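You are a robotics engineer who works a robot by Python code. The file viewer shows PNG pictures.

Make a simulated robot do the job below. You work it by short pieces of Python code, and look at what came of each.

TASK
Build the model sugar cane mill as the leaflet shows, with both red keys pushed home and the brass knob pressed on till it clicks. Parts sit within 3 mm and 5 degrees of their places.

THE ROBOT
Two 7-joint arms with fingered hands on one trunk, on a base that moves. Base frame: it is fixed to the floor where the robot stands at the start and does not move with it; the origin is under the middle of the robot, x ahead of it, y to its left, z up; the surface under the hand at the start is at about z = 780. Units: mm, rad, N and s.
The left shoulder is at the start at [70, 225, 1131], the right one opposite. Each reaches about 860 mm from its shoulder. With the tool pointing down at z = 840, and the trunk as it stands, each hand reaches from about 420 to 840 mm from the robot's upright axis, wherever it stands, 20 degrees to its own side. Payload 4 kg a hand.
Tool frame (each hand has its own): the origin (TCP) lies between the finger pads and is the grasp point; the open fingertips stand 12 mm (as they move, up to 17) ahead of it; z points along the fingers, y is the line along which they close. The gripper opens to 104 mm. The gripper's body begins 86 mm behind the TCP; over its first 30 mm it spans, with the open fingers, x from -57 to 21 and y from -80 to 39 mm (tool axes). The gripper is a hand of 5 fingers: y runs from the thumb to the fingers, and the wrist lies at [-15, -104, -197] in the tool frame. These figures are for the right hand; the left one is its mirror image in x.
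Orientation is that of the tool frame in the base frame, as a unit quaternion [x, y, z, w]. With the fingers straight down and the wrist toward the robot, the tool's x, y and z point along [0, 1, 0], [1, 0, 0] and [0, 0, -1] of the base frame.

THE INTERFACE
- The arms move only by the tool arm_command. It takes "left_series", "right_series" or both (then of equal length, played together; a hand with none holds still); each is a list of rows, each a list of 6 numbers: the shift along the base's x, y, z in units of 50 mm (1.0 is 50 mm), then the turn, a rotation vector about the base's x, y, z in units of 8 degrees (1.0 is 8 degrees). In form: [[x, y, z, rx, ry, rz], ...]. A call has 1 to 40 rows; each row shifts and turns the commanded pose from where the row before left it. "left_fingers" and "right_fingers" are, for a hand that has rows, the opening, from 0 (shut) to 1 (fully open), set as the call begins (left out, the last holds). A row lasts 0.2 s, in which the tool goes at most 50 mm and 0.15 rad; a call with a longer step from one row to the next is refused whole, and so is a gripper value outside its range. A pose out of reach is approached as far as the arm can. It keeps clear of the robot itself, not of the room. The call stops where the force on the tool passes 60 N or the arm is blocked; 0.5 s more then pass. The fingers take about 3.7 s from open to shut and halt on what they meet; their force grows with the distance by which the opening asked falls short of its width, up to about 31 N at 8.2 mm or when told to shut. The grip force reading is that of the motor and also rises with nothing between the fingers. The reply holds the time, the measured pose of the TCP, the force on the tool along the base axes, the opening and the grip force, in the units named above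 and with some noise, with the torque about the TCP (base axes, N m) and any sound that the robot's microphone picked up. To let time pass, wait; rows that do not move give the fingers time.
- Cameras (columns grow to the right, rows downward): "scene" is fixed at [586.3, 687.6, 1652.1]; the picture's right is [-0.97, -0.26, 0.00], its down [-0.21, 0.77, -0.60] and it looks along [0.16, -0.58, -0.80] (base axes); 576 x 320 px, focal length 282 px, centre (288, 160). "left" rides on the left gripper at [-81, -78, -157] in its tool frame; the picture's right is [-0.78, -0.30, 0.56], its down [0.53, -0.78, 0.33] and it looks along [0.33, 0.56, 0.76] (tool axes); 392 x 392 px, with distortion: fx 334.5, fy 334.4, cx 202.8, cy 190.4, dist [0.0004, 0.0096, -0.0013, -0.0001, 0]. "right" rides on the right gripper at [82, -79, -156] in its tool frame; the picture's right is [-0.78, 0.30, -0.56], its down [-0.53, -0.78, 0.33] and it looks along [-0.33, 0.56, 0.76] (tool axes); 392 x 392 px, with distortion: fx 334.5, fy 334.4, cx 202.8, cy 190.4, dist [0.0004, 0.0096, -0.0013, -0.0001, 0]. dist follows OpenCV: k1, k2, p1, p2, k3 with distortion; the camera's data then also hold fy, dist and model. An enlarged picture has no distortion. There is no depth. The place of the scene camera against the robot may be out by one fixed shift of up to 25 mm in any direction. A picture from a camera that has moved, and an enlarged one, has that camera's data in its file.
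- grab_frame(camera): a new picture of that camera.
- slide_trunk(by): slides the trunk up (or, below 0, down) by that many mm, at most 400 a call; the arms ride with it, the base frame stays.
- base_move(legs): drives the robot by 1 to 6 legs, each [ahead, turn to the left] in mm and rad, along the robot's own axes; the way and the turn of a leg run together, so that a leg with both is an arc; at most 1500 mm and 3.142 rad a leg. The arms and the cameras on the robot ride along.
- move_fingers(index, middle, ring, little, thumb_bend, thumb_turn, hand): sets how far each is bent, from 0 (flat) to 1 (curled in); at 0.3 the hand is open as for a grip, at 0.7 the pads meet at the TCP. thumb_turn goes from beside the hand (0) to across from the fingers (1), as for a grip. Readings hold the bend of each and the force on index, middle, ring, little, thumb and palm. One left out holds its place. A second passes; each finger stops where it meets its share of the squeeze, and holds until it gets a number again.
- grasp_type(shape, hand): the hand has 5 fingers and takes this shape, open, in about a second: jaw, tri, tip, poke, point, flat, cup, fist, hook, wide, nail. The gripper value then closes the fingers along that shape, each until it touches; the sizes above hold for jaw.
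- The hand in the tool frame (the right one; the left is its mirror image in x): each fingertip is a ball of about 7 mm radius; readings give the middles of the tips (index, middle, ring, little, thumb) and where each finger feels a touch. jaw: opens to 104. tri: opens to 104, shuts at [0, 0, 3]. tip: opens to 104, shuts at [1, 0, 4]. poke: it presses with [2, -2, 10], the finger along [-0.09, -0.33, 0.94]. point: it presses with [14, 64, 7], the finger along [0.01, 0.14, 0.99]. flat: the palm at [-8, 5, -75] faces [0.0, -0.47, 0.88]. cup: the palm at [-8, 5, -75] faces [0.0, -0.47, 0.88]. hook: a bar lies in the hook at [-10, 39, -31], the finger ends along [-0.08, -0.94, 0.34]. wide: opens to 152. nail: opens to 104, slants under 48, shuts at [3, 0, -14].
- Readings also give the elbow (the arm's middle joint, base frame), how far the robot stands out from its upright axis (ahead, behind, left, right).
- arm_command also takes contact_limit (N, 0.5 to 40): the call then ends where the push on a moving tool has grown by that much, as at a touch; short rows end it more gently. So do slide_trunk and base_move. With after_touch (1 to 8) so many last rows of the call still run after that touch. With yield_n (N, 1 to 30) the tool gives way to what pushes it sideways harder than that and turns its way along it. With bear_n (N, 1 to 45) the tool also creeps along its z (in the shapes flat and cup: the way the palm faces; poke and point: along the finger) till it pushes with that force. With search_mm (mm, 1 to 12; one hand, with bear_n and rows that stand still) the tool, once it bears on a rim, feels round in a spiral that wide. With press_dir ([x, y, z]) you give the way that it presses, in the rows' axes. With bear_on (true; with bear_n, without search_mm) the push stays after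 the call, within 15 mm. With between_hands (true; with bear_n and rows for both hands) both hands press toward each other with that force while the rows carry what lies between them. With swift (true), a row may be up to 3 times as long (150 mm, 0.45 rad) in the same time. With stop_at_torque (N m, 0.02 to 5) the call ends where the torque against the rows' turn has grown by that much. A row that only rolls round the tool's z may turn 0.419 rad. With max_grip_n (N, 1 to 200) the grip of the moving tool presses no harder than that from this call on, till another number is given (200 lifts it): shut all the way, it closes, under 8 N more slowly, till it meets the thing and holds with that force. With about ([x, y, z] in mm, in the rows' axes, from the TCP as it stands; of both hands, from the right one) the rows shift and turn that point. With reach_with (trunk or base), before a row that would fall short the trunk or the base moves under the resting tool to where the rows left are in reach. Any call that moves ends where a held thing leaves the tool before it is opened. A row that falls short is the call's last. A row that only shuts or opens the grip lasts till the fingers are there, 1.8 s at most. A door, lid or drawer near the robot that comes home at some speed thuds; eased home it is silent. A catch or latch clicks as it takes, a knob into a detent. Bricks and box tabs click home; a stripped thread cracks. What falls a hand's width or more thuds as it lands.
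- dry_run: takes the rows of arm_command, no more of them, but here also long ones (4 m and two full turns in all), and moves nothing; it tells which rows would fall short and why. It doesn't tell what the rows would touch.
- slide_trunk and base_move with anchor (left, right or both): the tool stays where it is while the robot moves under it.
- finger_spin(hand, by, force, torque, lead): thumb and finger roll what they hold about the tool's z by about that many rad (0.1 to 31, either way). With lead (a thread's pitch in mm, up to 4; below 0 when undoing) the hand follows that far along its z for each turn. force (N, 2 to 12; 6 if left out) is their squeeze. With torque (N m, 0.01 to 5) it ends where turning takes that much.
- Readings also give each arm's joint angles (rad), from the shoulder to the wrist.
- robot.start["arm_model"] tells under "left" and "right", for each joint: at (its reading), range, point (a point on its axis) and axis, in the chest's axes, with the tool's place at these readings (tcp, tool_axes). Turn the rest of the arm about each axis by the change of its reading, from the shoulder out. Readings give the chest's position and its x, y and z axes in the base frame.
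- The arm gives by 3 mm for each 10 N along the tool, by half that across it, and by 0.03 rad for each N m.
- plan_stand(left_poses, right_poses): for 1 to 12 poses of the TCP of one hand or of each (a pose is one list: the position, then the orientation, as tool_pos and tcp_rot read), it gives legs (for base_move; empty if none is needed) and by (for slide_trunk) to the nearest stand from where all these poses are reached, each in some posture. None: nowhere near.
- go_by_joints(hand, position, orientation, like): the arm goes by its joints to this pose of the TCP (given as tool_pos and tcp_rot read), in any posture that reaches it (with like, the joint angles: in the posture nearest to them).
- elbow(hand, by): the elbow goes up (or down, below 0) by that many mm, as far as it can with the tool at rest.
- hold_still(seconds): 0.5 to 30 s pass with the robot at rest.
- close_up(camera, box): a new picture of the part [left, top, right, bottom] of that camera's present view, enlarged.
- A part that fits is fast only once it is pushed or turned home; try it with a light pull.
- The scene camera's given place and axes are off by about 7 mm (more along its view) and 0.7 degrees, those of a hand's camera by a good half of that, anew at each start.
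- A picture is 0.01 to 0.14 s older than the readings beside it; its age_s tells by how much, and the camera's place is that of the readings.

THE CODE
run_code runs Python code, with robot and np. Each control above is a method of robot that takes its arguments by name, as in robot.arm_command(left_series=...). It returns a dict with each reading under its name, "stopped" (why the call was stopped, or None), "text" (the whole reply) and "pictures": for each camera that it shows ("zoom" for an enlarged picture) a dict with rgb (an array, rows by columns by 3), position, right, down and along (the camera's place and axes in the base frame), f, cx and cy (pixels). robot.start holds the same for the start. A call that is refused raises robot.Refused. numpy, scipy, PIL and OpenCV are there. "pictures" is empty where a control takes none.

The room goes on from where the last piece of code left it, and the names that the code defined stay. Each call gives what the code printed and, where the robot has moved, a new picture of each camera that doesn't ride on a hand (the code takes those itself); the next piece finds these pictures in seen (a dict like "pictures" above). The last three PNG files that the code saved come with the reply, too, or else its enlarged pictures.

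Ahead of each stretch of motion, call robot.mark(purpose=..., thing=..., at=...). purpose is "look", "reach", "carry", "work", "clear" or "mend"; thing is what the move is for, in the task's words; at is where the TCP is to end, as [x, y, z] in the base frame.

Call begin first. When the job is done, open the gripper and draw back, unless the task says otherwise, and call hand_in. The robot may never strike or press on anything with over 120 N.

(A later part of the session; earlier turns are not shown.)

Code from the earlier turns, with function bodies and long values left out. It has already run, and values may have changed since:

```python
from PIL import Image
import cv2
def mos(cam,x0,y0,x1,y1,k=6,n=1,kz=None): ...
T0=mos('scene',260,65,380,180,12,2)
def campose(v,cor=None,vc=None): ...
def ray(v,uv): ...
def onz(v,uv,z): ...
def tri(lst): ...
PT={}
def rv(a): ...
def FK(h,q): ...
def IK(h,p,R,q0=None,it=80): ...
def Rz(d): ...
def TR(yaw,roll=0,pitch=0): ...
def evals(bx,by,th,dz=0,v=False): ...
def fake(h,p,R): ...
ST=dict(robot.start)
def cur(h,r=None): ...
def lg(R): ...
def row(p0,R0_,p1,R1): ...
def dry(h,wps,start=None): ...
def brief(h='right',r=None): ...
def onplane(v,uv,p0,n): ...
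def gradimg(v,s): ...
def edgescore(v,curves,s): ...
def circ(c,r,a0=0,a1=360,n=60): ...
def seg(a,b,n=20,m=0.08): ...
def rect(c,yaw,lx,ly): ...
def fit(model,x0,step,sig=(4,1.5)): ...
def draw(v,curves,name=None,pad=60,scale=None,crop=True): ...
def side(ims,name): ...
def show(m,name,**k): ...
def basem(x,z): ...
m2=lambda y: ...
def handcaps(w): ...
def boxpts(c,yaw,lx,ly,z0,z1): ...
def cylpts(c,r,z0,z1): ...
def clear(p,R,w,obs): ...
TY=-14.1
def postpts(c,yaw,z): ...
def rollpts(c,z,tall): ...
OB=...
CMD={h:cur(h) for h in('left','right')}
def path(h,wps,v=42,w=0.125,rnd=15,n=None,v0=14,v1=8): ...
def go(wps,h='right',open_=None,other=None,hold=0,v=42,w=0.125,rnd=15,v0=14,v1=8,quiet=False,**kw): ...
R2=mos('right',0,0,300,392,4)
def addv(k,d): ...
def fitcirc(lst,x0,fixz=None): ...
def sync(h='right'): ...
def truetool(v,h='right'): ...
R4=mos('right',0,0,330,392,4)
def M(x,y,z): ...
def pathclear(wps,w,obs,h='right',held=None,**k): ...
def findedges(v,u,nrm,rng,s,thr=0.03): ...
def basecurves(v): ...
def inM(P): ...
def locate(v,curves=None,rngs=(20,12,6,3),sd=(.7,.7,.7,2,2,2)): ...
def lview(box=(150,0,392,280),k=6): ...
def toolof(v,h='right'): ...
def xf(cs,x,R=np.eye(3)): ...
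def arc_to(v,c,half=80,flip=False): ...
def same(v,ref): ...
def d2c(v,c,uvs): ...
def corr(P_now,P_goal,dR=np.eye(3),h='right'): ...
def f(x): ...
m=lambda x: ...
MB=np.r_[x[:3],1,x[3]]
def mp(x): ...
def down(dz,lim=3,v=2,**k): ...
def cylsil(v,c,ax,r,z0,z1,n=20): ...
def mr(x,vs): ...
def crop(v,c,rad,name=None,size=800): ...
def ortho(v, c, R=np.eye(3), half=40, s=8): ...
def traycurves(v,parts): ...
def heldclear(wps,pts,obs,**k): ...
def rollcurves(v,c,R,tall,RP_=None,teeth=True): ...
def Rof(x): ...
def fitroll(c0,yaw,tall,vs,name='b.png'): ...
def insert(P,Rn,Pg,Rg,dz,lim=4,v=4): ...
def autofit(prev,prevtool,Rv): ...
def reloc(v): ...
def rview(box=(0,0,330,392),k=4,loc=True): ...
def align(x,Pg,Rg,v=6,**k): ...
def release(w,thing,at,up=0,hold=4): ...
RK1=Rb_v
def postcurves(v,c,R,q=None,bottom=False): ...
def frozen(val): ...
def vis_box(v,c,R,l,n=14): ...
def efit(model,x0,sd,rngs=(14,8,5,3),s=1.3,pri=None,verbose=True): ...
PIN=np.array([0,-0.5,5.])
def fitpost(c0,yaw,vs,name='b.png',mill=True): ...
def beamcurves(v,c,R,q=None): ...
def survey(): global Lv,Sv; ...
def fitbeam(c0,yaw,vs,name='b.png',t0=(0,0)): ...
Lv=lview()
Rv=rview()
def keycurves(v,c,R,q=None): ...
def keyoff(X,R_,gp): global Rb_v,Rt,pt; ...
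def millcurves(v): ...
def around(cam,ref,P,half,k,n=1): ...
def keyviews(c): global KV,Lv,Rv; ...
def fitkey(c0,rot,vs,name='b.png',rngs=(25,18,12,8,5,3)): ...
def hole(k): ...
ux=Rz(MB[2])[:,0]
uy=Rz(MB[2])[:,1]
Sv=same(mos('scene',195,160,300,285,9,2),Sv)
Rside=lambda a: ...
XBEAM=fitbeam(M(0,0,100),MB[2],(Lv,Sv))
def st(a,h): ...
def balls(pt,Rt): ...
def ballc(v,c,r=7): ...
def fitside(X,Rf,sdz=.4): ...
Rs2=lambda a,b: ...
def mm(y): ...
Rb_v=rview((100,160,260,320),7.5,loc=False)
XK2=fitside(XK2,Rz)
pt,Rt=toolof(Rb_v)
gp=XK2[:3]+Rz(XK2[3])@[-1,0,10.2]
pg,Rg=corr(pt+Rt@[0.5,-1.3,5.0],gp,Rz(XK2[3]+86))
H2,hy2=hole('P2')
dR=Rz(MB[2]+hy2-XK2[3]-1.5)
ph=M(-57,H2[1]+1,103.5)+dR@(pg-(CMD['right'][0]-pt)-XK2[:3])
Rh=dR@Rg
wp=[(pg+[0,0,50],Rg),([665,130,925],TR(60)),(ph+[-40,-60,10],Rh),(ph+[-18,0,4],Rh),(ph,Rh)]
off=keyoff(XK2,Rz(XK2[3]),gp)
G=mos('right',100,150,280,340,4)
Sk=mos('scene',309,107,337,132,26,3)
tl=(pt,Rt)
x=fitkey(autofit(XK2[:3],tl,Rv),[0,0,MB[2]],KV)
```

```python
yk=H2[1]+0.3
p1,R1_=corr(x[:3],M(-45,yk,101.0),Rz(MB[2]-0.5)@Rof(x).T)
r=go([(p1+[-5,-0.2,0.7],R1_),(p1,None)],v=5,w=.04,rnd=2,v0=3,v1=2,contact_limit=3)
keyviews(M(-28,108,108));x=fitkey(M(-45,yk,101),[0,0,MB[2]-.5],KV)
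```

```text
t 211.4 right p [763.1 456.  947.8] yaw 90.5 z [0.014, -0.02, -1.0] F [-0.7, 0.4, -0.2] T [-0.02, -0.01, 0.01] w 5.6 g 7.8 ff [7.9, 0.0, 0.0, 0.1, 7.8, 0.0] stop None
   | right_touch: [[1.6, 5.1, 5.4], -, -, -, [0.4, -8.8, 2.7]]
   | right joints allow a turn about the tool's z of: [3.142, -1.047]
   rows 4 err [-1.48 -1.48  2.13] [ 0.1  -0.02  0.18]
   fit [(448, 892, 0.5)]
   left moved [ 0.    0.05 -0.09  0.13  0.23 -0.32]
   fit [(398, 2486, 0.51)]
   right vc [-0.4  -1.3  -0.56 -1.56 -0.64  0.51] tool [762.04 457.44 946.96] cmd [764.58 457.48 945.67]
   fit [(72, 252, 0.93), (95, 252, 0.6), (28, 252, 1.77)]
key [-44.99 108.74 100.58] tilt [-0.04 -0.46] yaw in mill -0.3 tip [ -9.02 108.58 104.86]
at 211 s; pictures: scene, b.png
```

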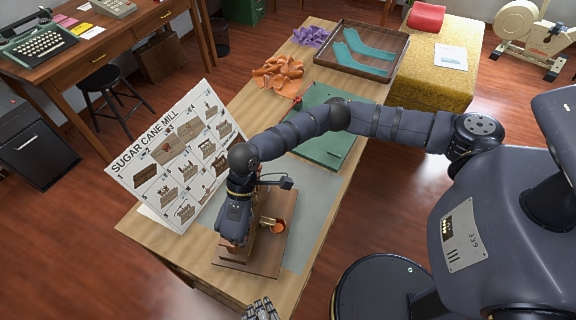

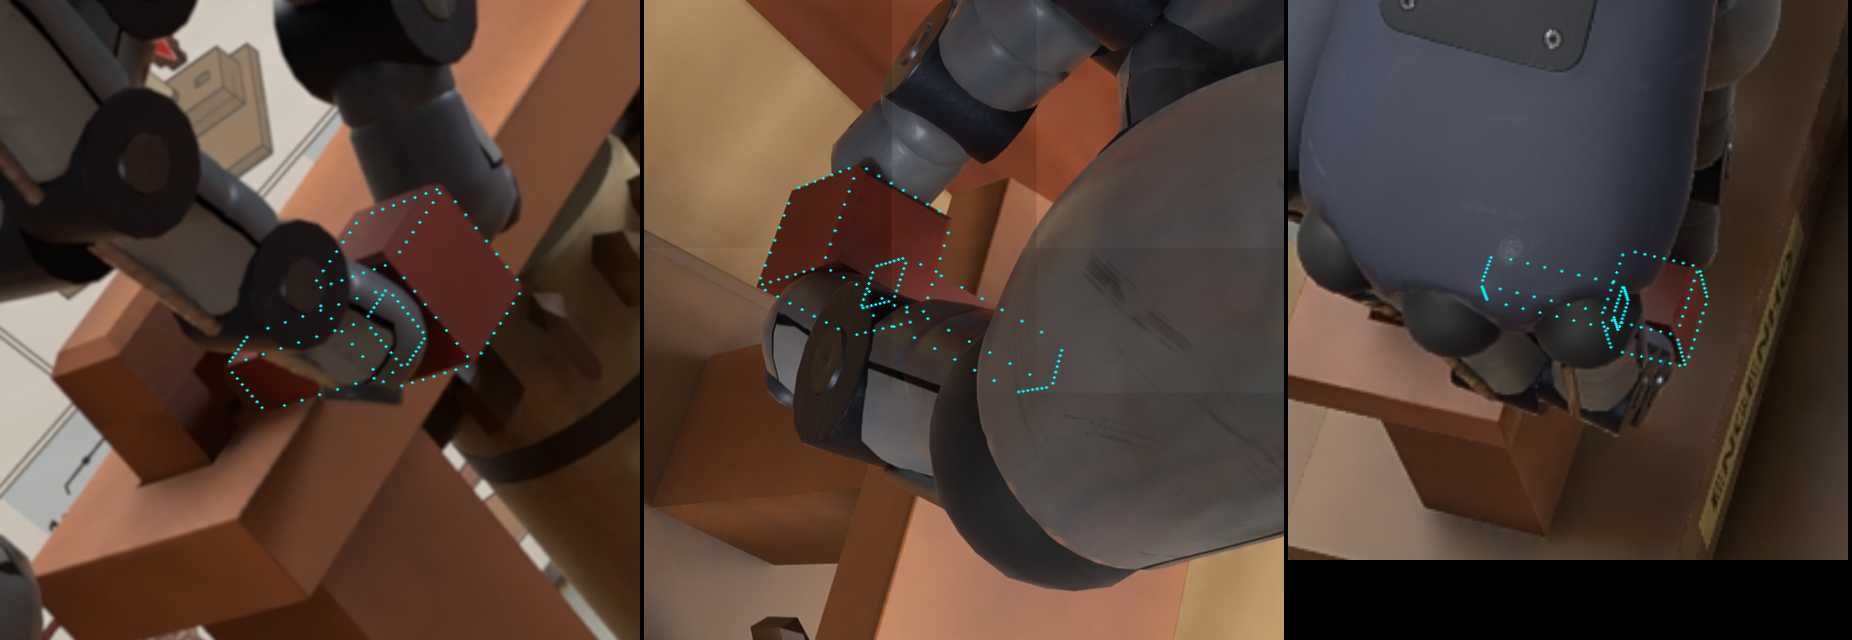

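```python
p1=CMD['right'][0]+2*ux+[0,0,0.2];p2=p1+30.8*ux-0.45*uy
robot.mark(purpose='work',thing='second red key',at=[float(a) for a in p2])
r=go([(p1,None),(p2,None)],v=3,rnd=.5,v0=2,v1=1.5,contact_limit=4)
tl=toolof(Rv);keyviews(M(-10,108,108));Sv=same(mos('scene',195,160,300,285,9,2),Sv);fitbeam(XBEAM[:3],XBEAM[5],(Lv,Sv))
x=fitkey(autofit(x[:3],tl,Rv),[0,0,MB[2]],KV,rngs=(12,8,5,3))
```

```text
t 214.2 right p [796.6 457.6 947.7] yaw 90.5 z [0.01, -0.022, -1.0] F [0.0, -0.1, -0.9] T [-0.01, 0.05, -0.02] w 6.8 g 7.5 ff [8.1, 0.1, 0.0, 0.0, 7.9, 0.1] stop None
   | right_touch: [[1.8, 4.4, 5.0], -, -, -, [0.9, -8.5, 3.2]]
   | right joints allow a turn about the tool's z of: [2.967, -0.698]
   rows 12 err [-0.76 -1.01  1.83] [-0.02  0.21  0.18]
   fit [(447, 892, 0.5)]
   left moved [-0.   -0.02  0.04  0.07  0.09 -0.08]
   fit [(372, 2486, 0.66)]
   right vc [-0.75 -2.3  -0.21 -0.31 -2.44 -0.01] tool [794.75 458.74 947.22] cmd [797.36 458.61 945.87]
   fit [(338, 598, 0.5), (341, 598, 0.41)]
beam [  0.82   0.43 100.53] tilt [0.1  0.41] yaw in mill 0.04 mortises [array([   0.81, -107.54,   86.3 ]), array([  0.64, 108.46,  86.76])]
   fit [(79, 252, 0.76), (67, 252, 0.78), (60, 252, 0.69)]
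key [-13.04 108.6  101.12] tilt [-1.19  1.2 ] yaw in mill -1.0 tip [ 23.03 108.05 104.34]
at 214 s; pictures: scene, b.png
```

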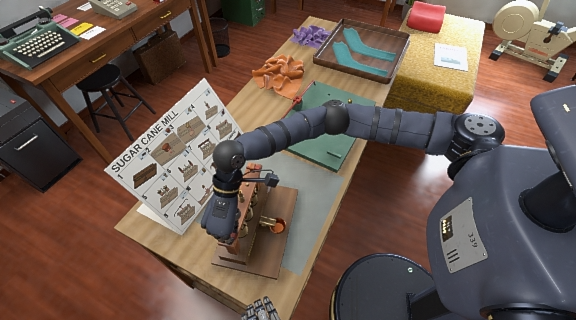

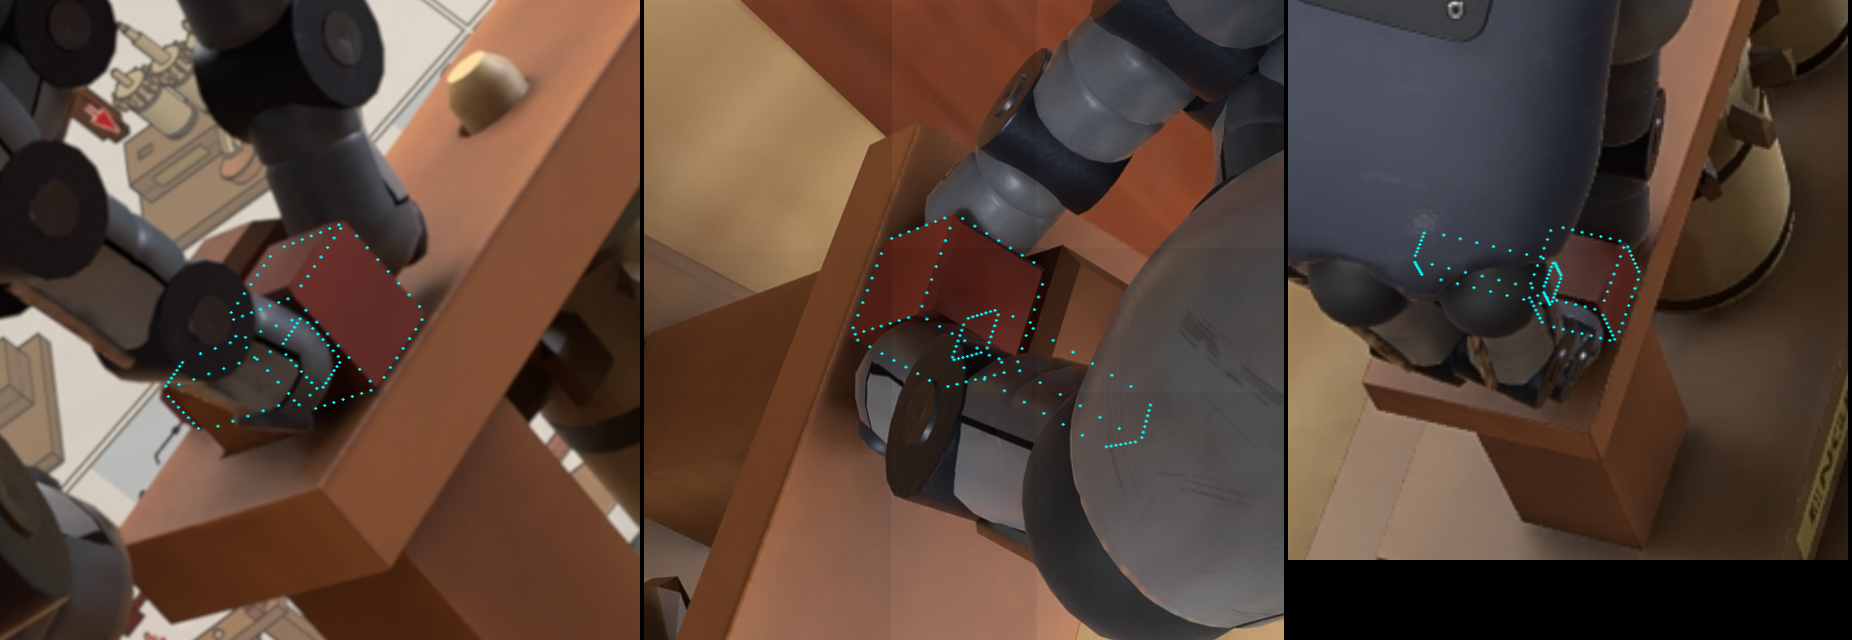

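```python
SWP=np.array([28,28,15,10.8,4,8.])
def sweepcurves(v,c,R,q=None):
    q=SWP if q is None else q
    cs=vis_box(v,c-R[:,2]*q[2]/2,R,q[:3],16)+[c+R[:,2]*.5+p@R.T for p in rect([0,0,0],0,q[3],q[3])]
    for s in(-1,1):cs+=cylsil(v,c-R[:,2]*q[5],R[:,1],q[4],s*22,s*135,30)
    return cs
hc=np.mean([PT[k] for k in('hub++','hub+-','hub--','hub-+')],0);print(hc)
T6=mos('scene',265,70,335,140,12,2)
mm=lambda y:[(v,sweepcurves(v,y[:3],Rof(y),y[6:])) for v in(R2,R4,RK1,T6)]
y=efit(mm,np.r_[hc,0,0,TY,SWP],np.r_[2,2,2,2,2,2,np.ones(6)],rngs=(20,14,8,5,3));print(y);XS=y[:6];SWP=y[6:]
side([draw(crop(v,XS[:3],int(v['f']*45/np.linalg.norm(v['position']-XS[:3])),size=450),c,crop=False,scale=1) for v,c in mm(y)],'a.png')
print('end',Rof(XS).T@(tri([(R2,(257,320)),(T0,(204,800))])-XS[:3]))
```

```text
[ 787.22 -191.53  858.03]
   fit [(281, 344, 0.53), (261, 344, 0.76), (168, 344, 0.56), (261, 344, 0.63)]
[ 787.78 -193.78  856.16   -0.44   -0.52  -14.46   27.97   27.82   17.29   10.81    4.36    7.93]
end [ -3.58 171.16 -38.29]
at 214 s; pictures: a.png
```

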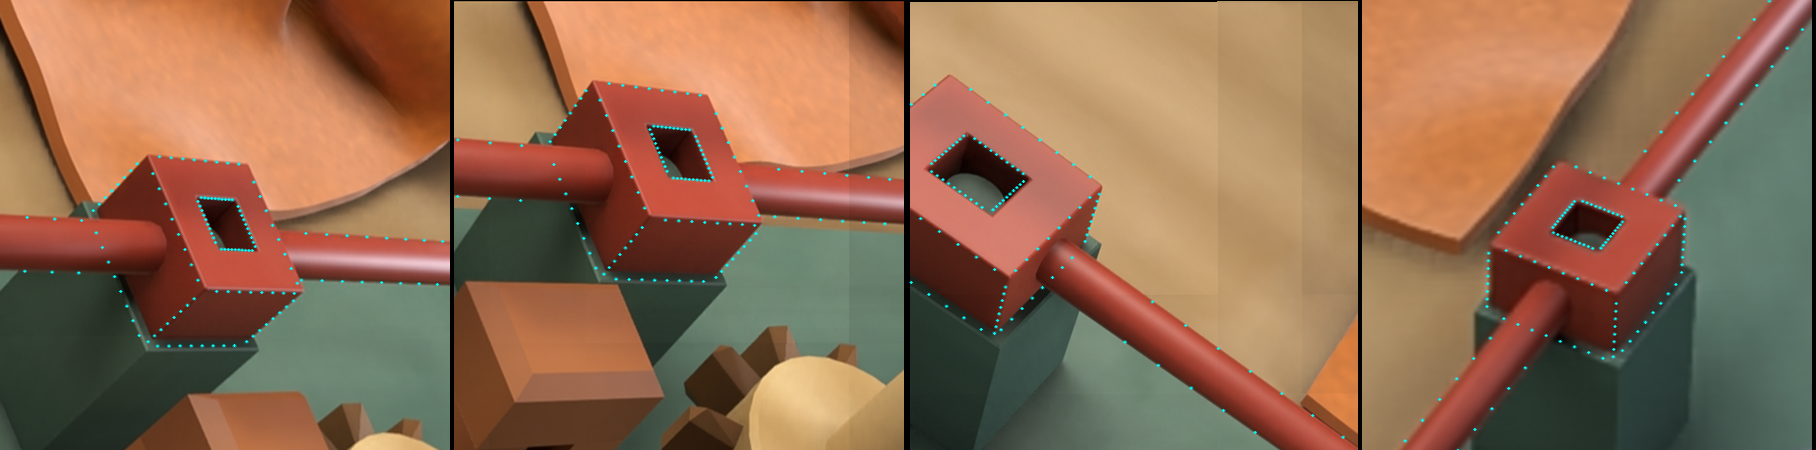

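```python
SWP[2]=15.5
OB['mK2']=boxpts(M(-14,108.3,0),MB[2],14,13,931,947)
Rp=TR(XS[5]);gp=XS[:3]-[0,0,6.5];tg=gp-Rp@PIN+[0,1.3,-1];p0,Rc=CMD['right']
wp=[(p0+[-25,0,45],Rc),(M(-70,-40,172),TR(55)),(tg+[0,30,85],Rp),(tg+[0,0,48],Rp)]
print(pathclear(wp,26,OB,rnd=10));t=dry('right',wp+[(tg,Rp)]);print(t[0][:60]);assert t[0].startswith('every')
robot.mark(purpose='clear',thing='second red key',at=[float(a) for a in wp[0][0]])
go([(p0-0.8*ux+[0,0,.5],None)],open_=26,hold=3,quiet=True)
robot.mark(purpose='reach',thing='red sweep arm',at=[float(a) for a in tg])
r=go(wp,open_=70,rnd=10,v0=6,v1=5)
r=robot.grasp_type(shape='tri',hand='right');ST.update(r)
Rb_v=rview(loc=False);print(locate(Rb_v,sweepcurves(Rb_v,XS[:3],Rof(XS)),rngs=(22,14,8,4),sd=(1,1,1,2,2,2)))
pt,Rt=toolof(Rb_v);print(pt,CMD['right'][0],Rt.T@(gp-pt));draw(Rb_v,sweepcurves(Rb_v,XS[:3],Rof(XS)),'a.png',crop=False,scale=.4)
survey();XBEAM=fitbeam(M(0,0,100),MB[2],(Lv,Sv),'c.png');c=M(0,108,108)
XKB=fitkey(M(-14,108.3,101),[0,0,MB[2]],(around('left',Lv,c,32,10,2),around('scene',Sv,c,20,14,3)),'c.png',rngs=(14,8,5,3))
```

```text
{'mP2': 1.9, 'mBeam': 9.1, 'mK2': 2.1}
every row is in reach
right fingertips at the last pose, as 
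t 220.9 right p [ 787.  -193.4  901.8] yaw -14.4 z [0.001, -0.002, -1.0] F [-0.3, 0.4, 0.2] T [0.0, 0.01, -0.05] w 68.4 g 0.1 ff [0.1, 0.0, 0.0, 0.1, 0.1, 0.0] stop None
   | right joints allow a turn about the tool's z of: [2.269, -1.222]
   rows 23 err [-1.26 -0.8   0.14] [-0.09 -0.07  0.08]
   fit [(255, 344, 0.61)]
[-1.02  0.03 -0.43 -1.02 -0.79  2.9 ]
[ 787.65 -193.25  901.21] [ 788.26 -192.6   901.66] [-0.45  0.12 51.55]
   fit [(448, 892, 0.48)]
   left moved [ 0.03 -0.1   0.09  0.15  0.01  0.22]
   fit [(466, 892, 0.34)]
scene [ 0.07 -0.04 -0.58 -0.02  0.06  0.02]
A   fit [(132, 260, 0.46), (90, 260, 0.47)]
   fit [(188, 372, 0.57), (127, 372, 0.5)]
roller [ 0.15 -0.13  1.04] tilt [-0.15  0.12] yaw in mill 30.9 tip [  0.11  -0.18 -16.96]
B   fit [(108, 260, 0.46), (66, 260, 0.57)]
   fit [(168, 372, 0.51), (103, 372, 0.62)]
roller [  0.38 -51.78   1.14] tilt [-0.09  0.08] yaw in mill -16.3 tip [  0.36 -51.81 -16.86]
C   fit [(158, 260, 0.37), (81, 260, 0.36)]
   fit [(220, 372, 0.43), (115, 372, 0.45)]
roller [ 0.02 52.23  1.1 ] tilt [-0.15  0.08] yaw in mill 46.1 tip [ -0.    52.18 -16.9 ]
P1   fit [(137, 338, 0.32), (134, 338, 0.35)]
post [   0.15 -107.15    1.11] tilt [0.19 0.11] yaw in mill 0.1 tip [   0.12 -107.09  -16.89]
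P2   fit [(129, 338, 0.36), (166, 338, 0.35)]
post [  0.05 108.14   1.07] tilt [0.01 0.1 ] yaw in mill -0.9 tip [  0.02 108.15 -16.93]
   fit [(342, 598, 0.53), (386, 598, 0.38)]
beam [  0.31   0.47 100.42] tilt [0.06 0.07] yaw in mill 0.25 mortises [array([   0.76, -107.51,   86.3 ]), array([ -0.18, 108.49,  86.55])]
   fit [(96, 252, 0.51), (127, 252, 0.4)]
key [-13.7  108.19 100.81] tilt [-0.33 -0.17] yaw in mill -0.6 tip [ 22.29 107.81 104.91]
at 235 s; pictures: scene, a.png, b.png, c.png
```

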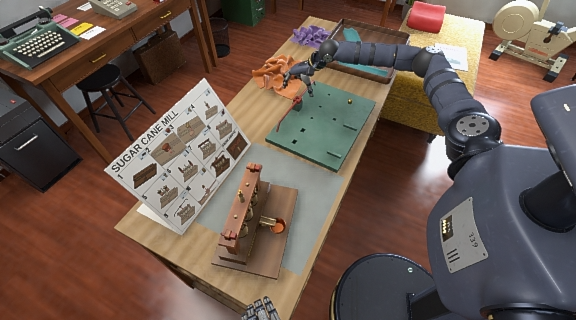

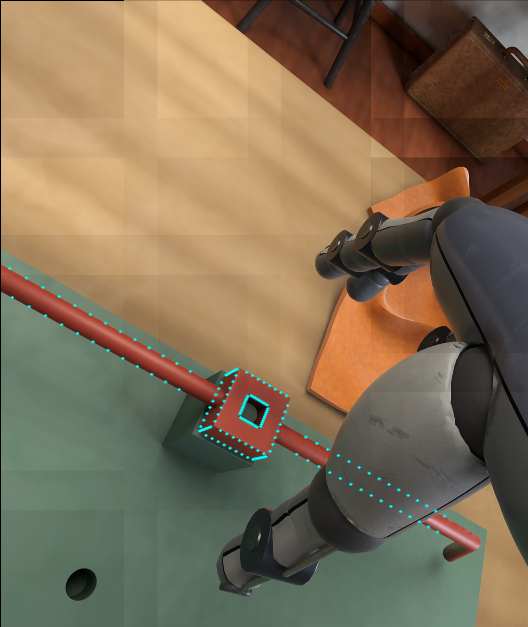

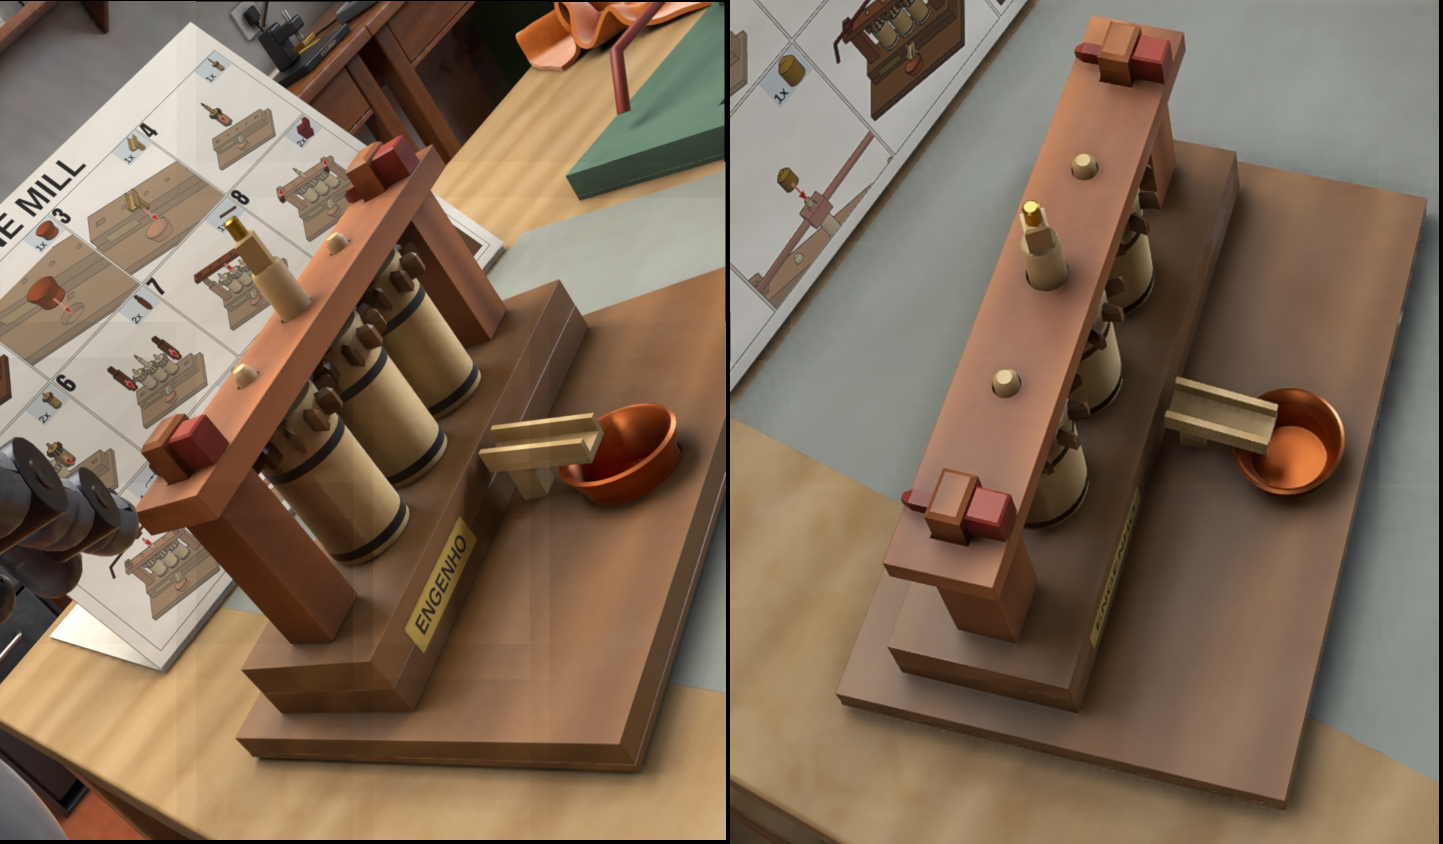

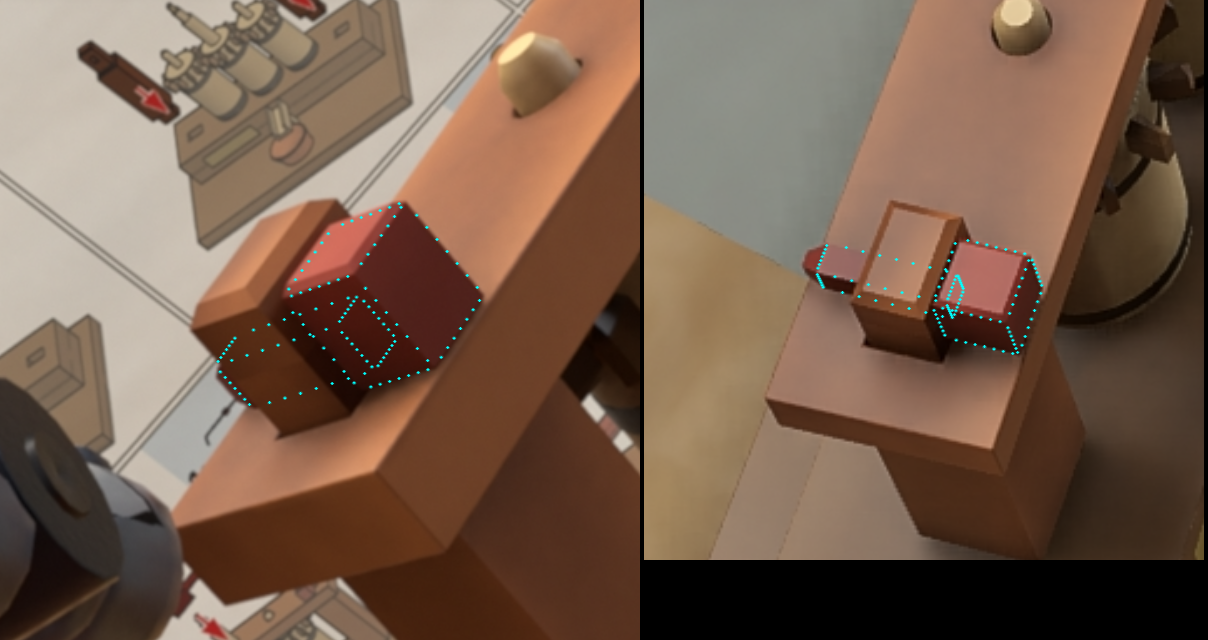

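```python
print({k:(len(v),np.round(np.min(v,0)),np.round(np.max(v,0))) for k,v in OB.items()})
```

```text
{'knob': (96, array([ 565., -292.,  800.]), array([ 583., -274.,  821.])), 'block': (1296, array([766., 212., 796.]), array([858., 485., 830.])), 'pot': (48, array([686., 318., 808.]), array([738., 370., 813.])), 'mA': (744, array([783., 318., 829.]), array([843., 378., 981.])), 'mB': (528, array([786., 267., 829.]), array([845., 326., 935.])), 'spout': (72, array([722., 334., 820.]), array([771., 356., 829.])), 'left': (440, array([438., 569., 941.]), array([ 703.,  784., 1108.])), 'mC': (528, array([781., 370., 829.]), array([840., 430., 935.])), 'mP1': (436, array([804., 226., 833.]), array([832., 255., 948.])), 'mP2': (436, array([794., 442., 833.]), array([821., 471., 948.])), 'mBeam': (416, array([785., 216., 917.]), array([841., 481., 931.])), 'mK1': (48, array([797., 234., 931.]), array([811., 247., 947.])), 'rail1': (88, array([ 528., -135.,  800.]), array([ 585., -112.,  812.])), 'rail2': (88, array([566.,  15., 800.]), array([623.,  38., 812.])), 'mK2': (48, array([786., 449., 931.]), array([801., 463., 947.]))}
at 235 s; pictures: none, as the robot has not moved
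```

```python
print(SWP)
g=robot.grab_frame(camera='right');Image.fromarray(cv2.resize(np.asarray(g['pictures']['right']['rgb']).astype('uint8'),None,fx=2,fy=2)).save('a.png')
g=robot.grab_frame(camera='scene');Image.fromarray(cv2.resize(np.asarray(g['pictures']['scene']['rgb']).astype('uint8'),None,fx=2,fy=2)).save('b.png')
```

```text
[27.97 27.82 15.5  10.81  4.36  7.93]
at 237 s; pictures: a.png, b.png
```

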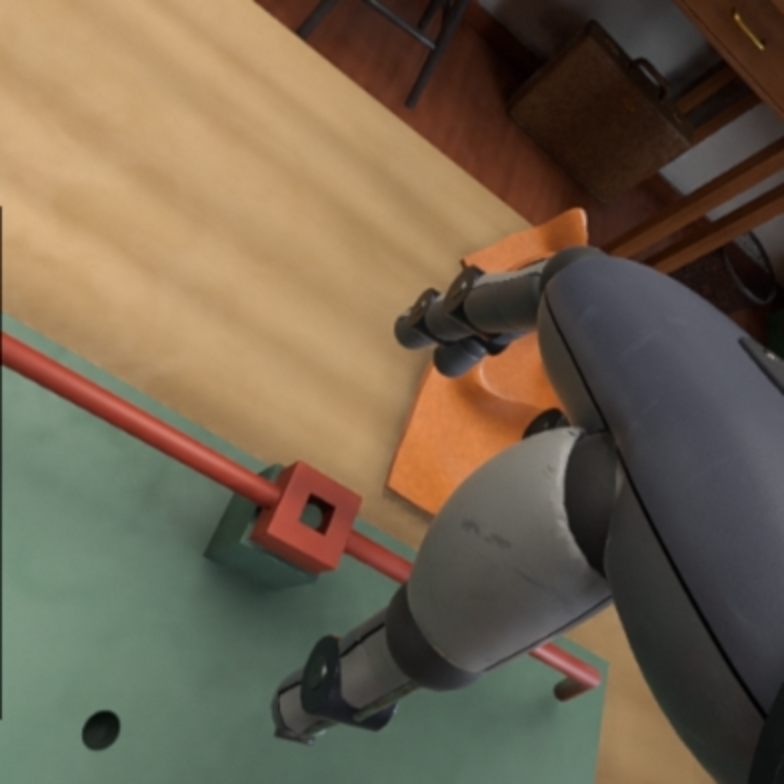

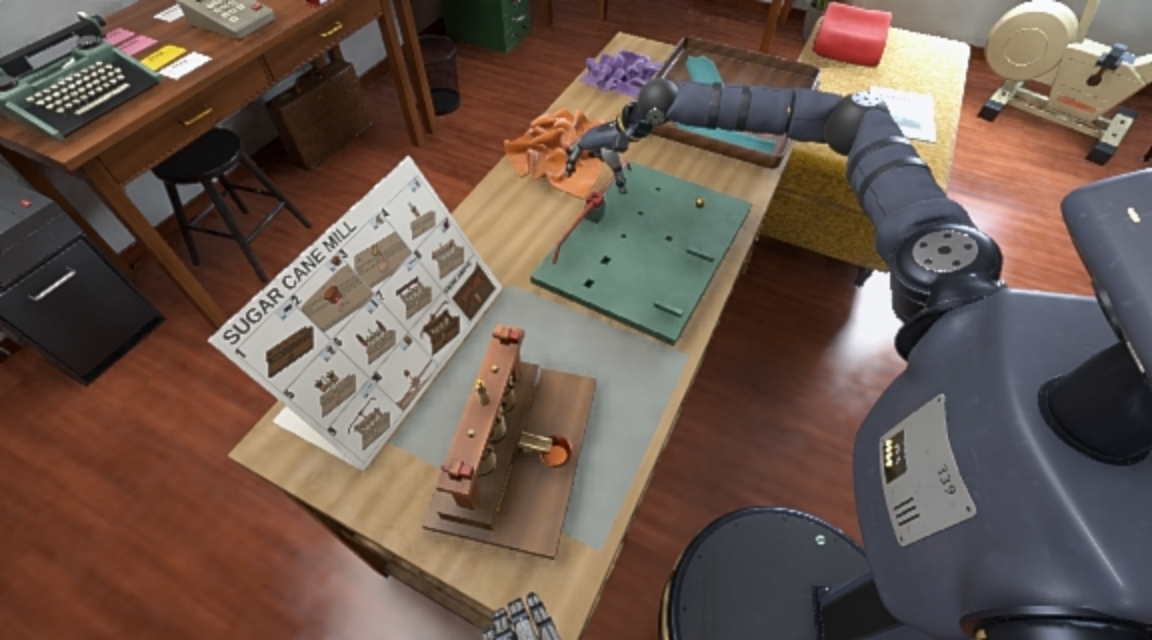

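```python
robot.mark(purpose='reach',thing='red sweep arm',at=[float(x) for x in tg])
r=go([(tg,None)],open_=42,v=4.5,v0=2,v1=3,contact_limit=5)
Rv=rview(loc=False)
x=efit(lambda x:[(Rv,sweepcurves(Rv,x[:3],Rof(x)))],XS,[3,3,.3,.5,.5,2],rngs=(20,12,6,3))
tl=toolof(Rv);print(x,tl[0],(x[:3]-tl[0])@tl[1])
draw(Rv,sweepcurves(Rv,x[:3],Rof(x)),'a.png',scale=.7,crop=False)
print({k:v for k,v in ST.items() if 'right' in k and 'tip' in k})
```

```text
t 240.0 right p [ 788.7 -194.4  853. ] yaw -14.4 z [0.001, -0.002, -1.0] F [0.4, -0.2, -0.2] T [-0.01, -0.02, 0.01] w 41.8 g 0.1 ff [0.0, 0.0, 0.0, 0.0, 0.0, 0.0] stop None
   | right joints allow a turn about the tool's z of: [2.094, -1.222]
   rows 11 err [ 0.44 -1.8  -0.66] [-0.09 -0.07  0.08]
   fit [(245, 344, 0.64)]
[ 786.67 -193.83  856.08   -0.59   -0.38  -14.43] [ 787.08 -194.45  853.01] [ 0.49 -0.55 -3.07]
{'right_fingertips': [[8.6, 27.6, 4.7], [-8.9, 27.8, 3.9], [-24.9, -7.1, -55.5], [-36.2, -7.2, -61.4], [-0.1, -28.9, 3.1]]}
at 240 s; pictures: scene, a.png
```

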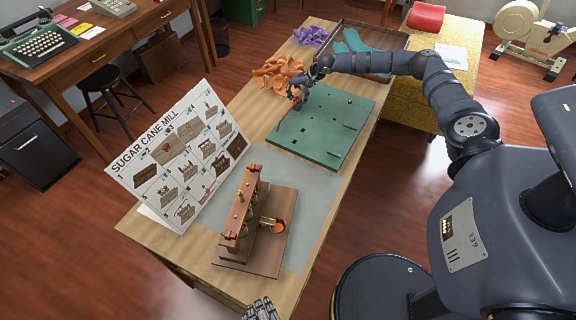

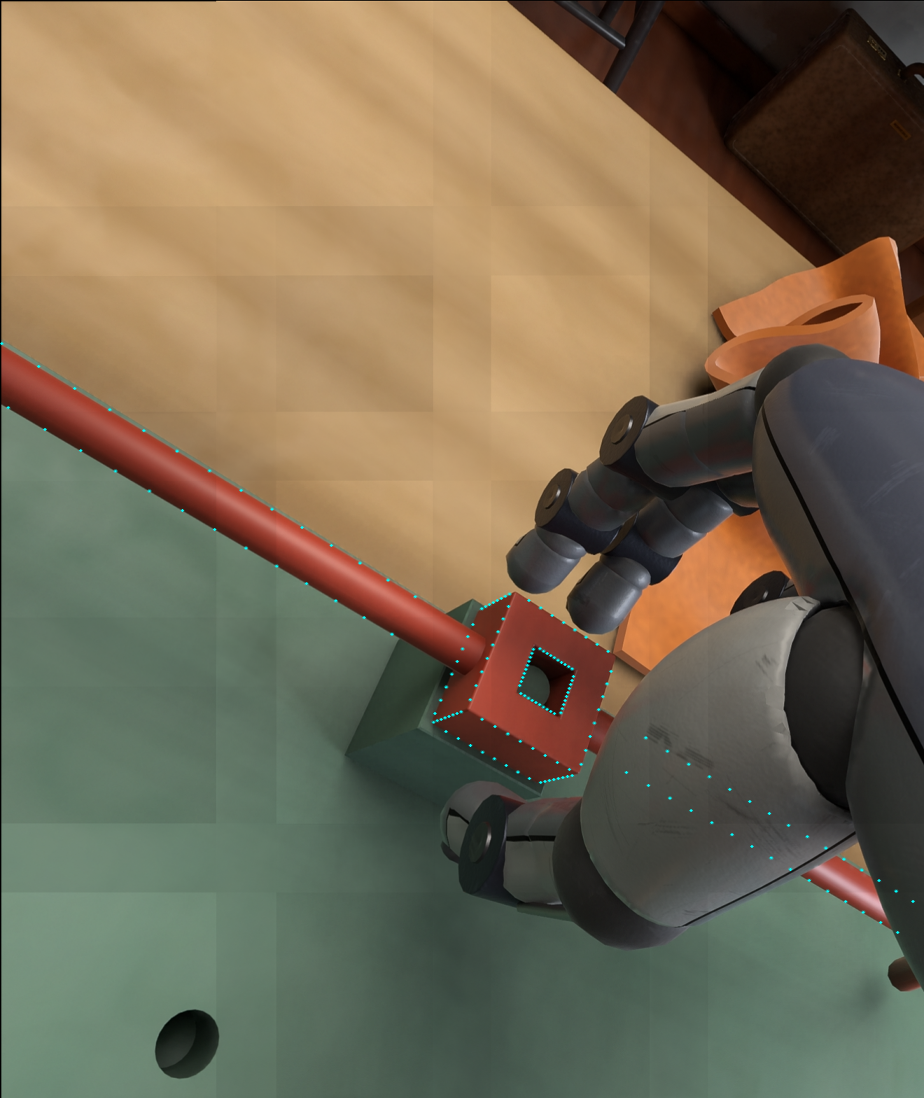

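```python
XS0=x.copy()
r=go([(CMD['right'][0],None)],open_=18,max_grip_n=12,hold=3)
Rv=rview(loc=False)
x=efit(lambda x:[(Rv,sweepcurves(Rv,x[:3],Rof(x))[:-4]+sweepcurves(Rv,x[:3],Rof(x))[-2:])],XS0,[3,3,.5,2,2,2],rngs=(16,10,6,3))
tl=toolof(Rv);print(x,tl[0],(x[:3]-tl[0])@tl[1])
draw(Rv,sweepcurves(Rv,x[:3],Rof(x)),'a.png',scale=.7,crop=False)
print(ST['right_fingertips'])
# plan
def sweeppts(c,R):
    P=[[0,y,-8] for y in np.arange(-171,172,4)]+[[0,s*171,z] for s in(-1,1) for z in np.arange(-8,-44,-4)]+[[a,b,-16] for a in(-14,0,14) for b in(-14,0,14)]
    return c+np.array(P,float)@R.T
YS=MB[2]+30.9;Pg=M(.3,.2,174);Rg=Rz(YS)
ph,Rh=corr(x[:3],Pg,Rg@Rof(x).T);p0,R0_=CMD['right'];print(ph,Rh,Pg)
wp=[(p0+[0,0,30],None),(p0+[0,10,110],None),(np.r_[ph[0]-15,60,ph[2]+20],Rz(-12)@Rh),(ph+[-5,-120,20],Rh),(ph,Rh)]
print(heldclear(wp,sweeppts(x[:3],Rof(x)),OB),pathclear(wp,28,OB))
print(dry('right',[(a,R0_ if b is None else b) for a,b in wp]))
```

```text
t 241.8 right p [ 788.9 -194.3  853.2] yaw -14.4 z [0.001, -0.002, -1.0] F [0.2, -0.3, 0.8] T [-0.01, 0.01, 0.02] w 23.8 g 12.3 ff [5.6, 5.2, 0.0, 0.0, 10.7, 0.0] stop None
   | right_mean force: [-0.11, -0.03, 0.14]
   | right_touch: [[8.3, 13.7, 3.5], [-8.2, 13.5, 4.4], -, -, [-0.4, -14.1, 3.5]]
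   | right joints allow a turn about the tool's z of: [2.094, -1.222]
   rows 1 err [ 0.64 -1.7  -0.46] [-0.09 -0.07  0.08]
   fit [(202, 284, 0.4)]
[ 786.82 -194.16  856.27   -1.06   -0.86  -13.82] [ 787.31 -194.23  853.34] [-0.06 -0.48 -2.93]
[[9.3, 18.8, 4.6], [-8.1, 18.8, 3.9], [-23.9, -5.9, -63.2], [-36.1, -6.0, -69.0], [-0.5, -18.9, 3.1]]
[ 812.91  350.74 1002.09] [[-0.54  0.84 -0.02]
 [ 0.84  0.55  0.  ]
 [ 0.01 -0.02 -1.  ]] [ 813.15  348.62 1004.69]
{'mA': 8.9} {'mA': 11.3}
('every row is in reach\nright fingertips at the last pose, as now bent (base frame): [[822.0, 369.0, 999.0], [832.0, 355.0, 999.0], [821.0, 328.0, 1067.0], [827.0, 317.0, 1072.0], [795.0, 341.0, 1001.0]]', 6)
at 242 s; pictures: scene, a.png
```

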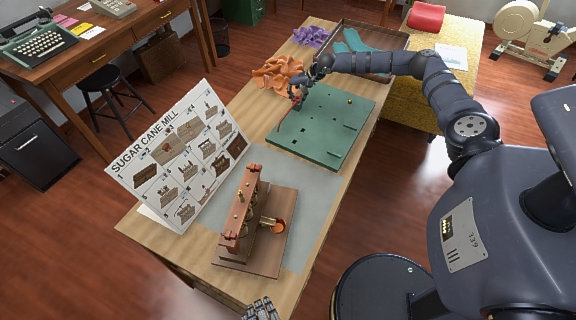

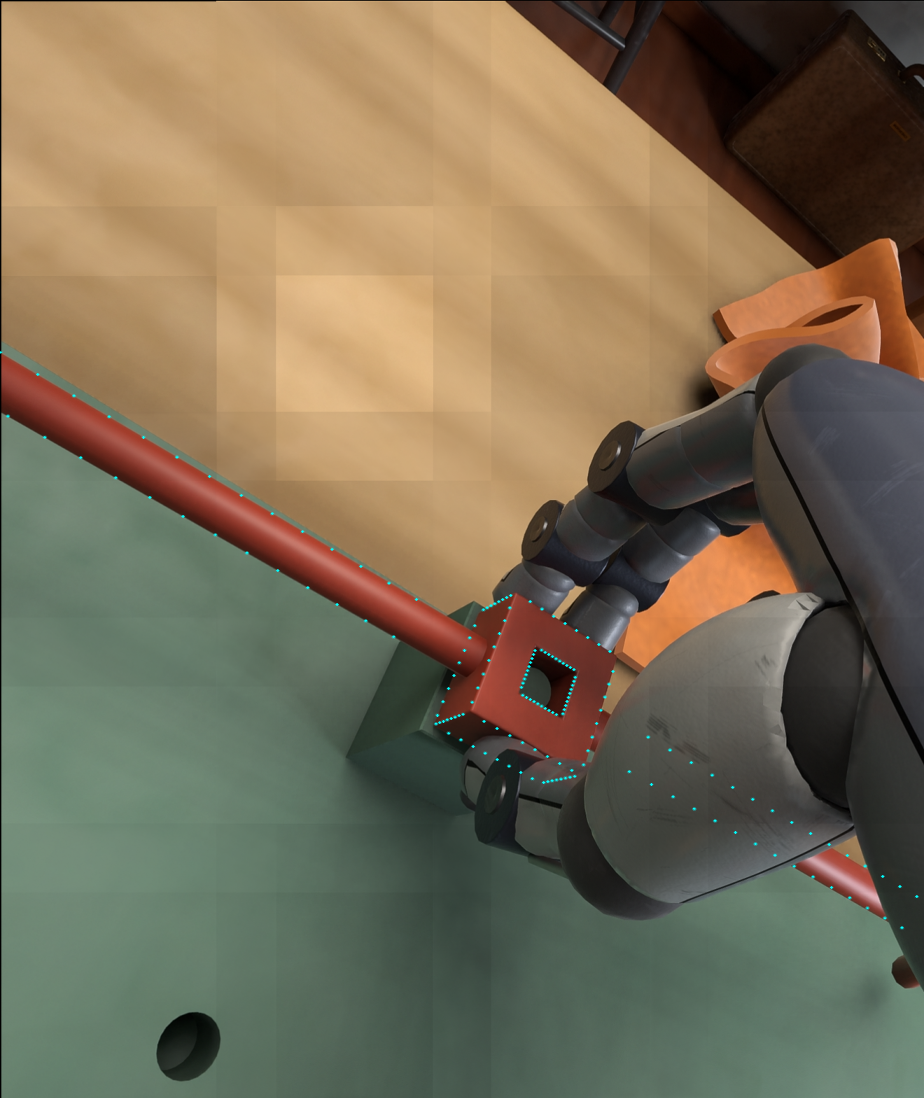

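```python
S0=same(mos('scene',90,60,270,250,4),Sv)
for uv in[(365,468),(502,288)]:
    print(onz(S0,((uv[0]/2-90)*4,(uv[1]/2-60)*4),785))
XSprev=x.copy();TLprev=tl
robot.mark(purpose='carry',thing='red sweep arm',at=[float(a) for a in ph-[0,0,31]])
r=go([(p0+[0,0,20],None)],v=5,v0=2,v1=5,contact_limit=6)
Rv=rview(loc=False);tl=toolof(Rv)
x0=np.r_[autofit(XSprev[:3],TLprev,Rv),XSprev[3:]]
x=efit(lambda x:[(Rv,sweepcurves(Rv,x[:3],Rof(x))[:-4]+sweepcurves(Rv,x[:3],Rof(x))[-2:])],x0,[3,3,.5,2,2,2],rngs=(16,10,6,3))
print(x,tl[0],(x[:3]-tl[0])@tl[1])
draw(Rv,sweepcurves(Rv,x[:3],Rof(x)),'a.png',scale=.6,crop=False)
```

```text
[997.   440.73 785.  ]
[916.44  34.55 785.  ]
t 243.2 right p [ 788.3 -195.   874.5] yaw -14.4 z [0.001, -0.002, -1.0] F [-0.2, 0.9, -0.3] T [0.02, 0.02, 0.02] w 23.7 g 11.9 ff [5.5, 5.2, 0.0, 0.0, 10.7, 0.0] stop None
   | right_touch: [[8.9, 13.0, 3.8], [-8.1, 13.2, 3.2], -, -, [-0.3, -14.5, 2.8]]
   | right joints allow a turn about the tool's z of: [2.269, -1.222]
   rows 5 err [ 0.04 -2.4   0.84] [-0.09 -0.07  0.08]
   fit [(209, 284, 0.46)]
[ 786.77 -195.09  876.55   -1.81   -0.56  -13.69] [ 787.28 -195.32  873.56] [ 0.09 -0.55 -3.  ]
at 243 s; pictures: scene, a.png
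```

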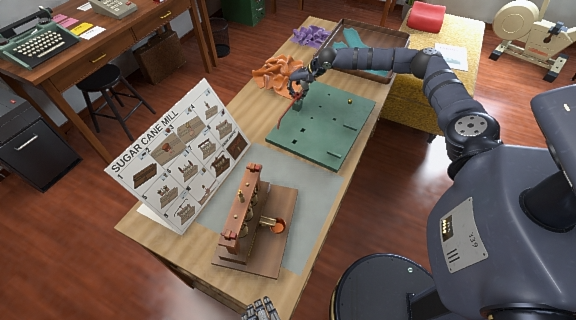

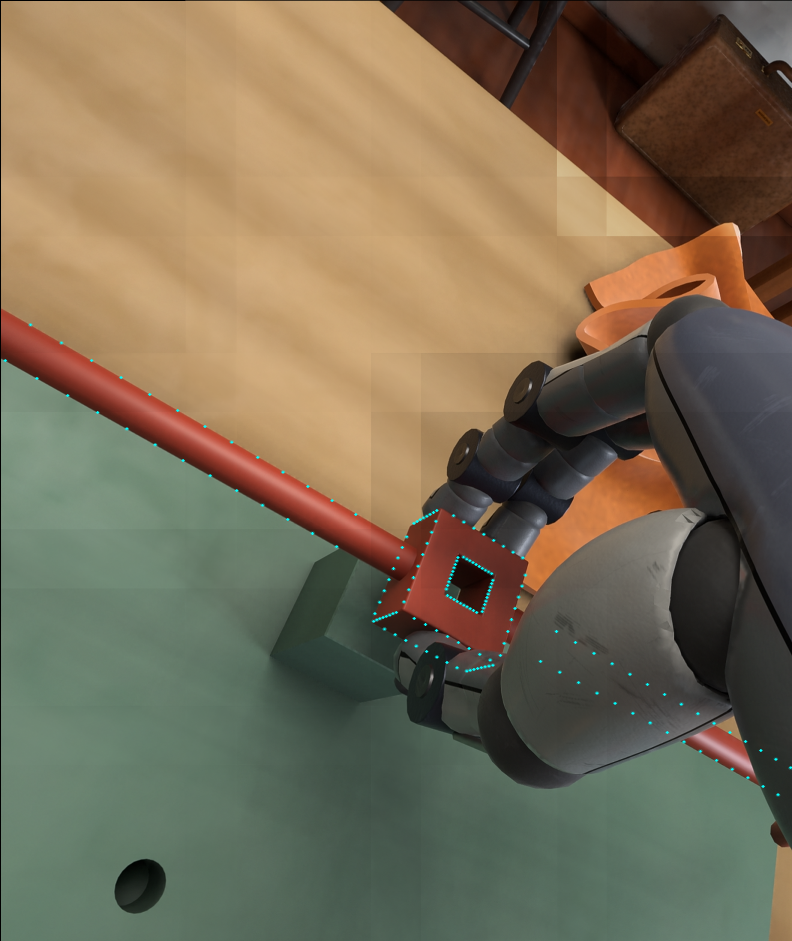

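```python
A=np.array([916.4,34.6,785]);B=np.array([997,440.7,785]);e=(B-A)/np.linalg.norm(B-A)
cpos=campose(S0)[0];d=onz(S0,((410/2-90)*4,(157/2-60)*4),785)-cpos;t=((A-cpos)@e)/(d@e);C=cpos+t*d;print('leaflet top corner',C)
OB['leaflet']=np.array([A+(B-A)*a+(C-A)*b for a in np.linspace(0,1,50) for b in np.linspace(0,1,40)])
XSprev=x.copy();TLprev=tl
ph,Rh=corr(x[:3],Pg,Rg@Rof(x).T);p0,R0_=CMD['right'];print(ph)
ph[:2]=Pg[:2]+(tl[0]-x[:3])[:2]+[.5,.5]
wp=[(p0+[0,15,85],None),(np.r_[ph[0]-25,60,ph[2]+20],Rz(-12)@Rh),(ph+[-20,-120,20],Rh),(ph+[0,-15,8],Rh),(ph,Rh)]
hc=heldclear(wp,sweeppts(x[:3],Rof(x)),OB);pc=pathclear(wp,28,OB);print(hc,pc)
if min(list(hc.values())+list(pc.values()))>7:
    r=go(wp,v=36,v0=6,v1=5,rnd=20)
    Rv=rview();Lv=lview();tl=toolof(Rv)
    x0=np.r_[autofit(XSprev[:3],TLprev,Rv),0,0,YS]
    def swm(x):
        a=sweepcurves(Rv,x[:3],Rof(x));return [(Rv,a[:-4]+a[-2:]),(Lv,sweepcurves(Lv,x[:3],Rof(x)))]
    x=efit(swm,x0,[2,2,2,2,2,2],rngs=(16,10,6,3))
    print(x,inM(x[:3]),'yaw in mill',x[5]-MB[2],'in tool',(x[:3]-tl[0])@tl[1])
    draw(Rv,swm(x)[0][1],'a.png',scale=.7,crop=False);draw(Lv,swm(x)[1][1],'b.png',scale=.6,crop=False)
```

```text
leaflet top corner [1061.67    5.77 1044.14]
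[ 812.24  351.44 1001.87]
{'mA': 8.2} {'mA': 11.1}
t 248.0 right p [ 812.8  349.  1002. ] yaw 32.9 z [-0.026, 0.014, -1.0] F [-0.3, -0.9, -0.2] T [0.0, 0.03, 0.0] w 24.1 g 11.3 ff [5.5, 5.5, 0.0, 0.0, 11.0, 0.0] stop None
   | right_touch: [[8.3, 13.8, 4.2], [-8.4, 13.7, 2.8], -, -, [-0.3, -13.9, 3.1]]
   | right joints allow a turn about the tool's z of: [2.443, -1.745]
   rows 21 err [-1.36  0.11  0.13] [ 0.01 -0.21 -0.02]
   fit [(773, 2486, 0.67)]
   right vc [-1.01 -1.09 -0.17  0.14 -2.39  1.05] tool [ 813.49  349.08 1002.03] cmd [ 814.16  348.89 1001.87]
   fit [(439, 892, 0.49)]
   left moved [-0.06  0.06 -0.03 -0.14 -0.12  0.07]
   fit [(201, 284, 0.46), (162, 344, 0.89)]
[ 812.94  348.68 1005.42    0.15    0.82   33.08] [  0.1    0.27 174.73] yaw in mill 30.31678594494273 in tool [ 0.06 -0.73 -3.38]
at 248 s; pictures: scene, a.png, b.png
```

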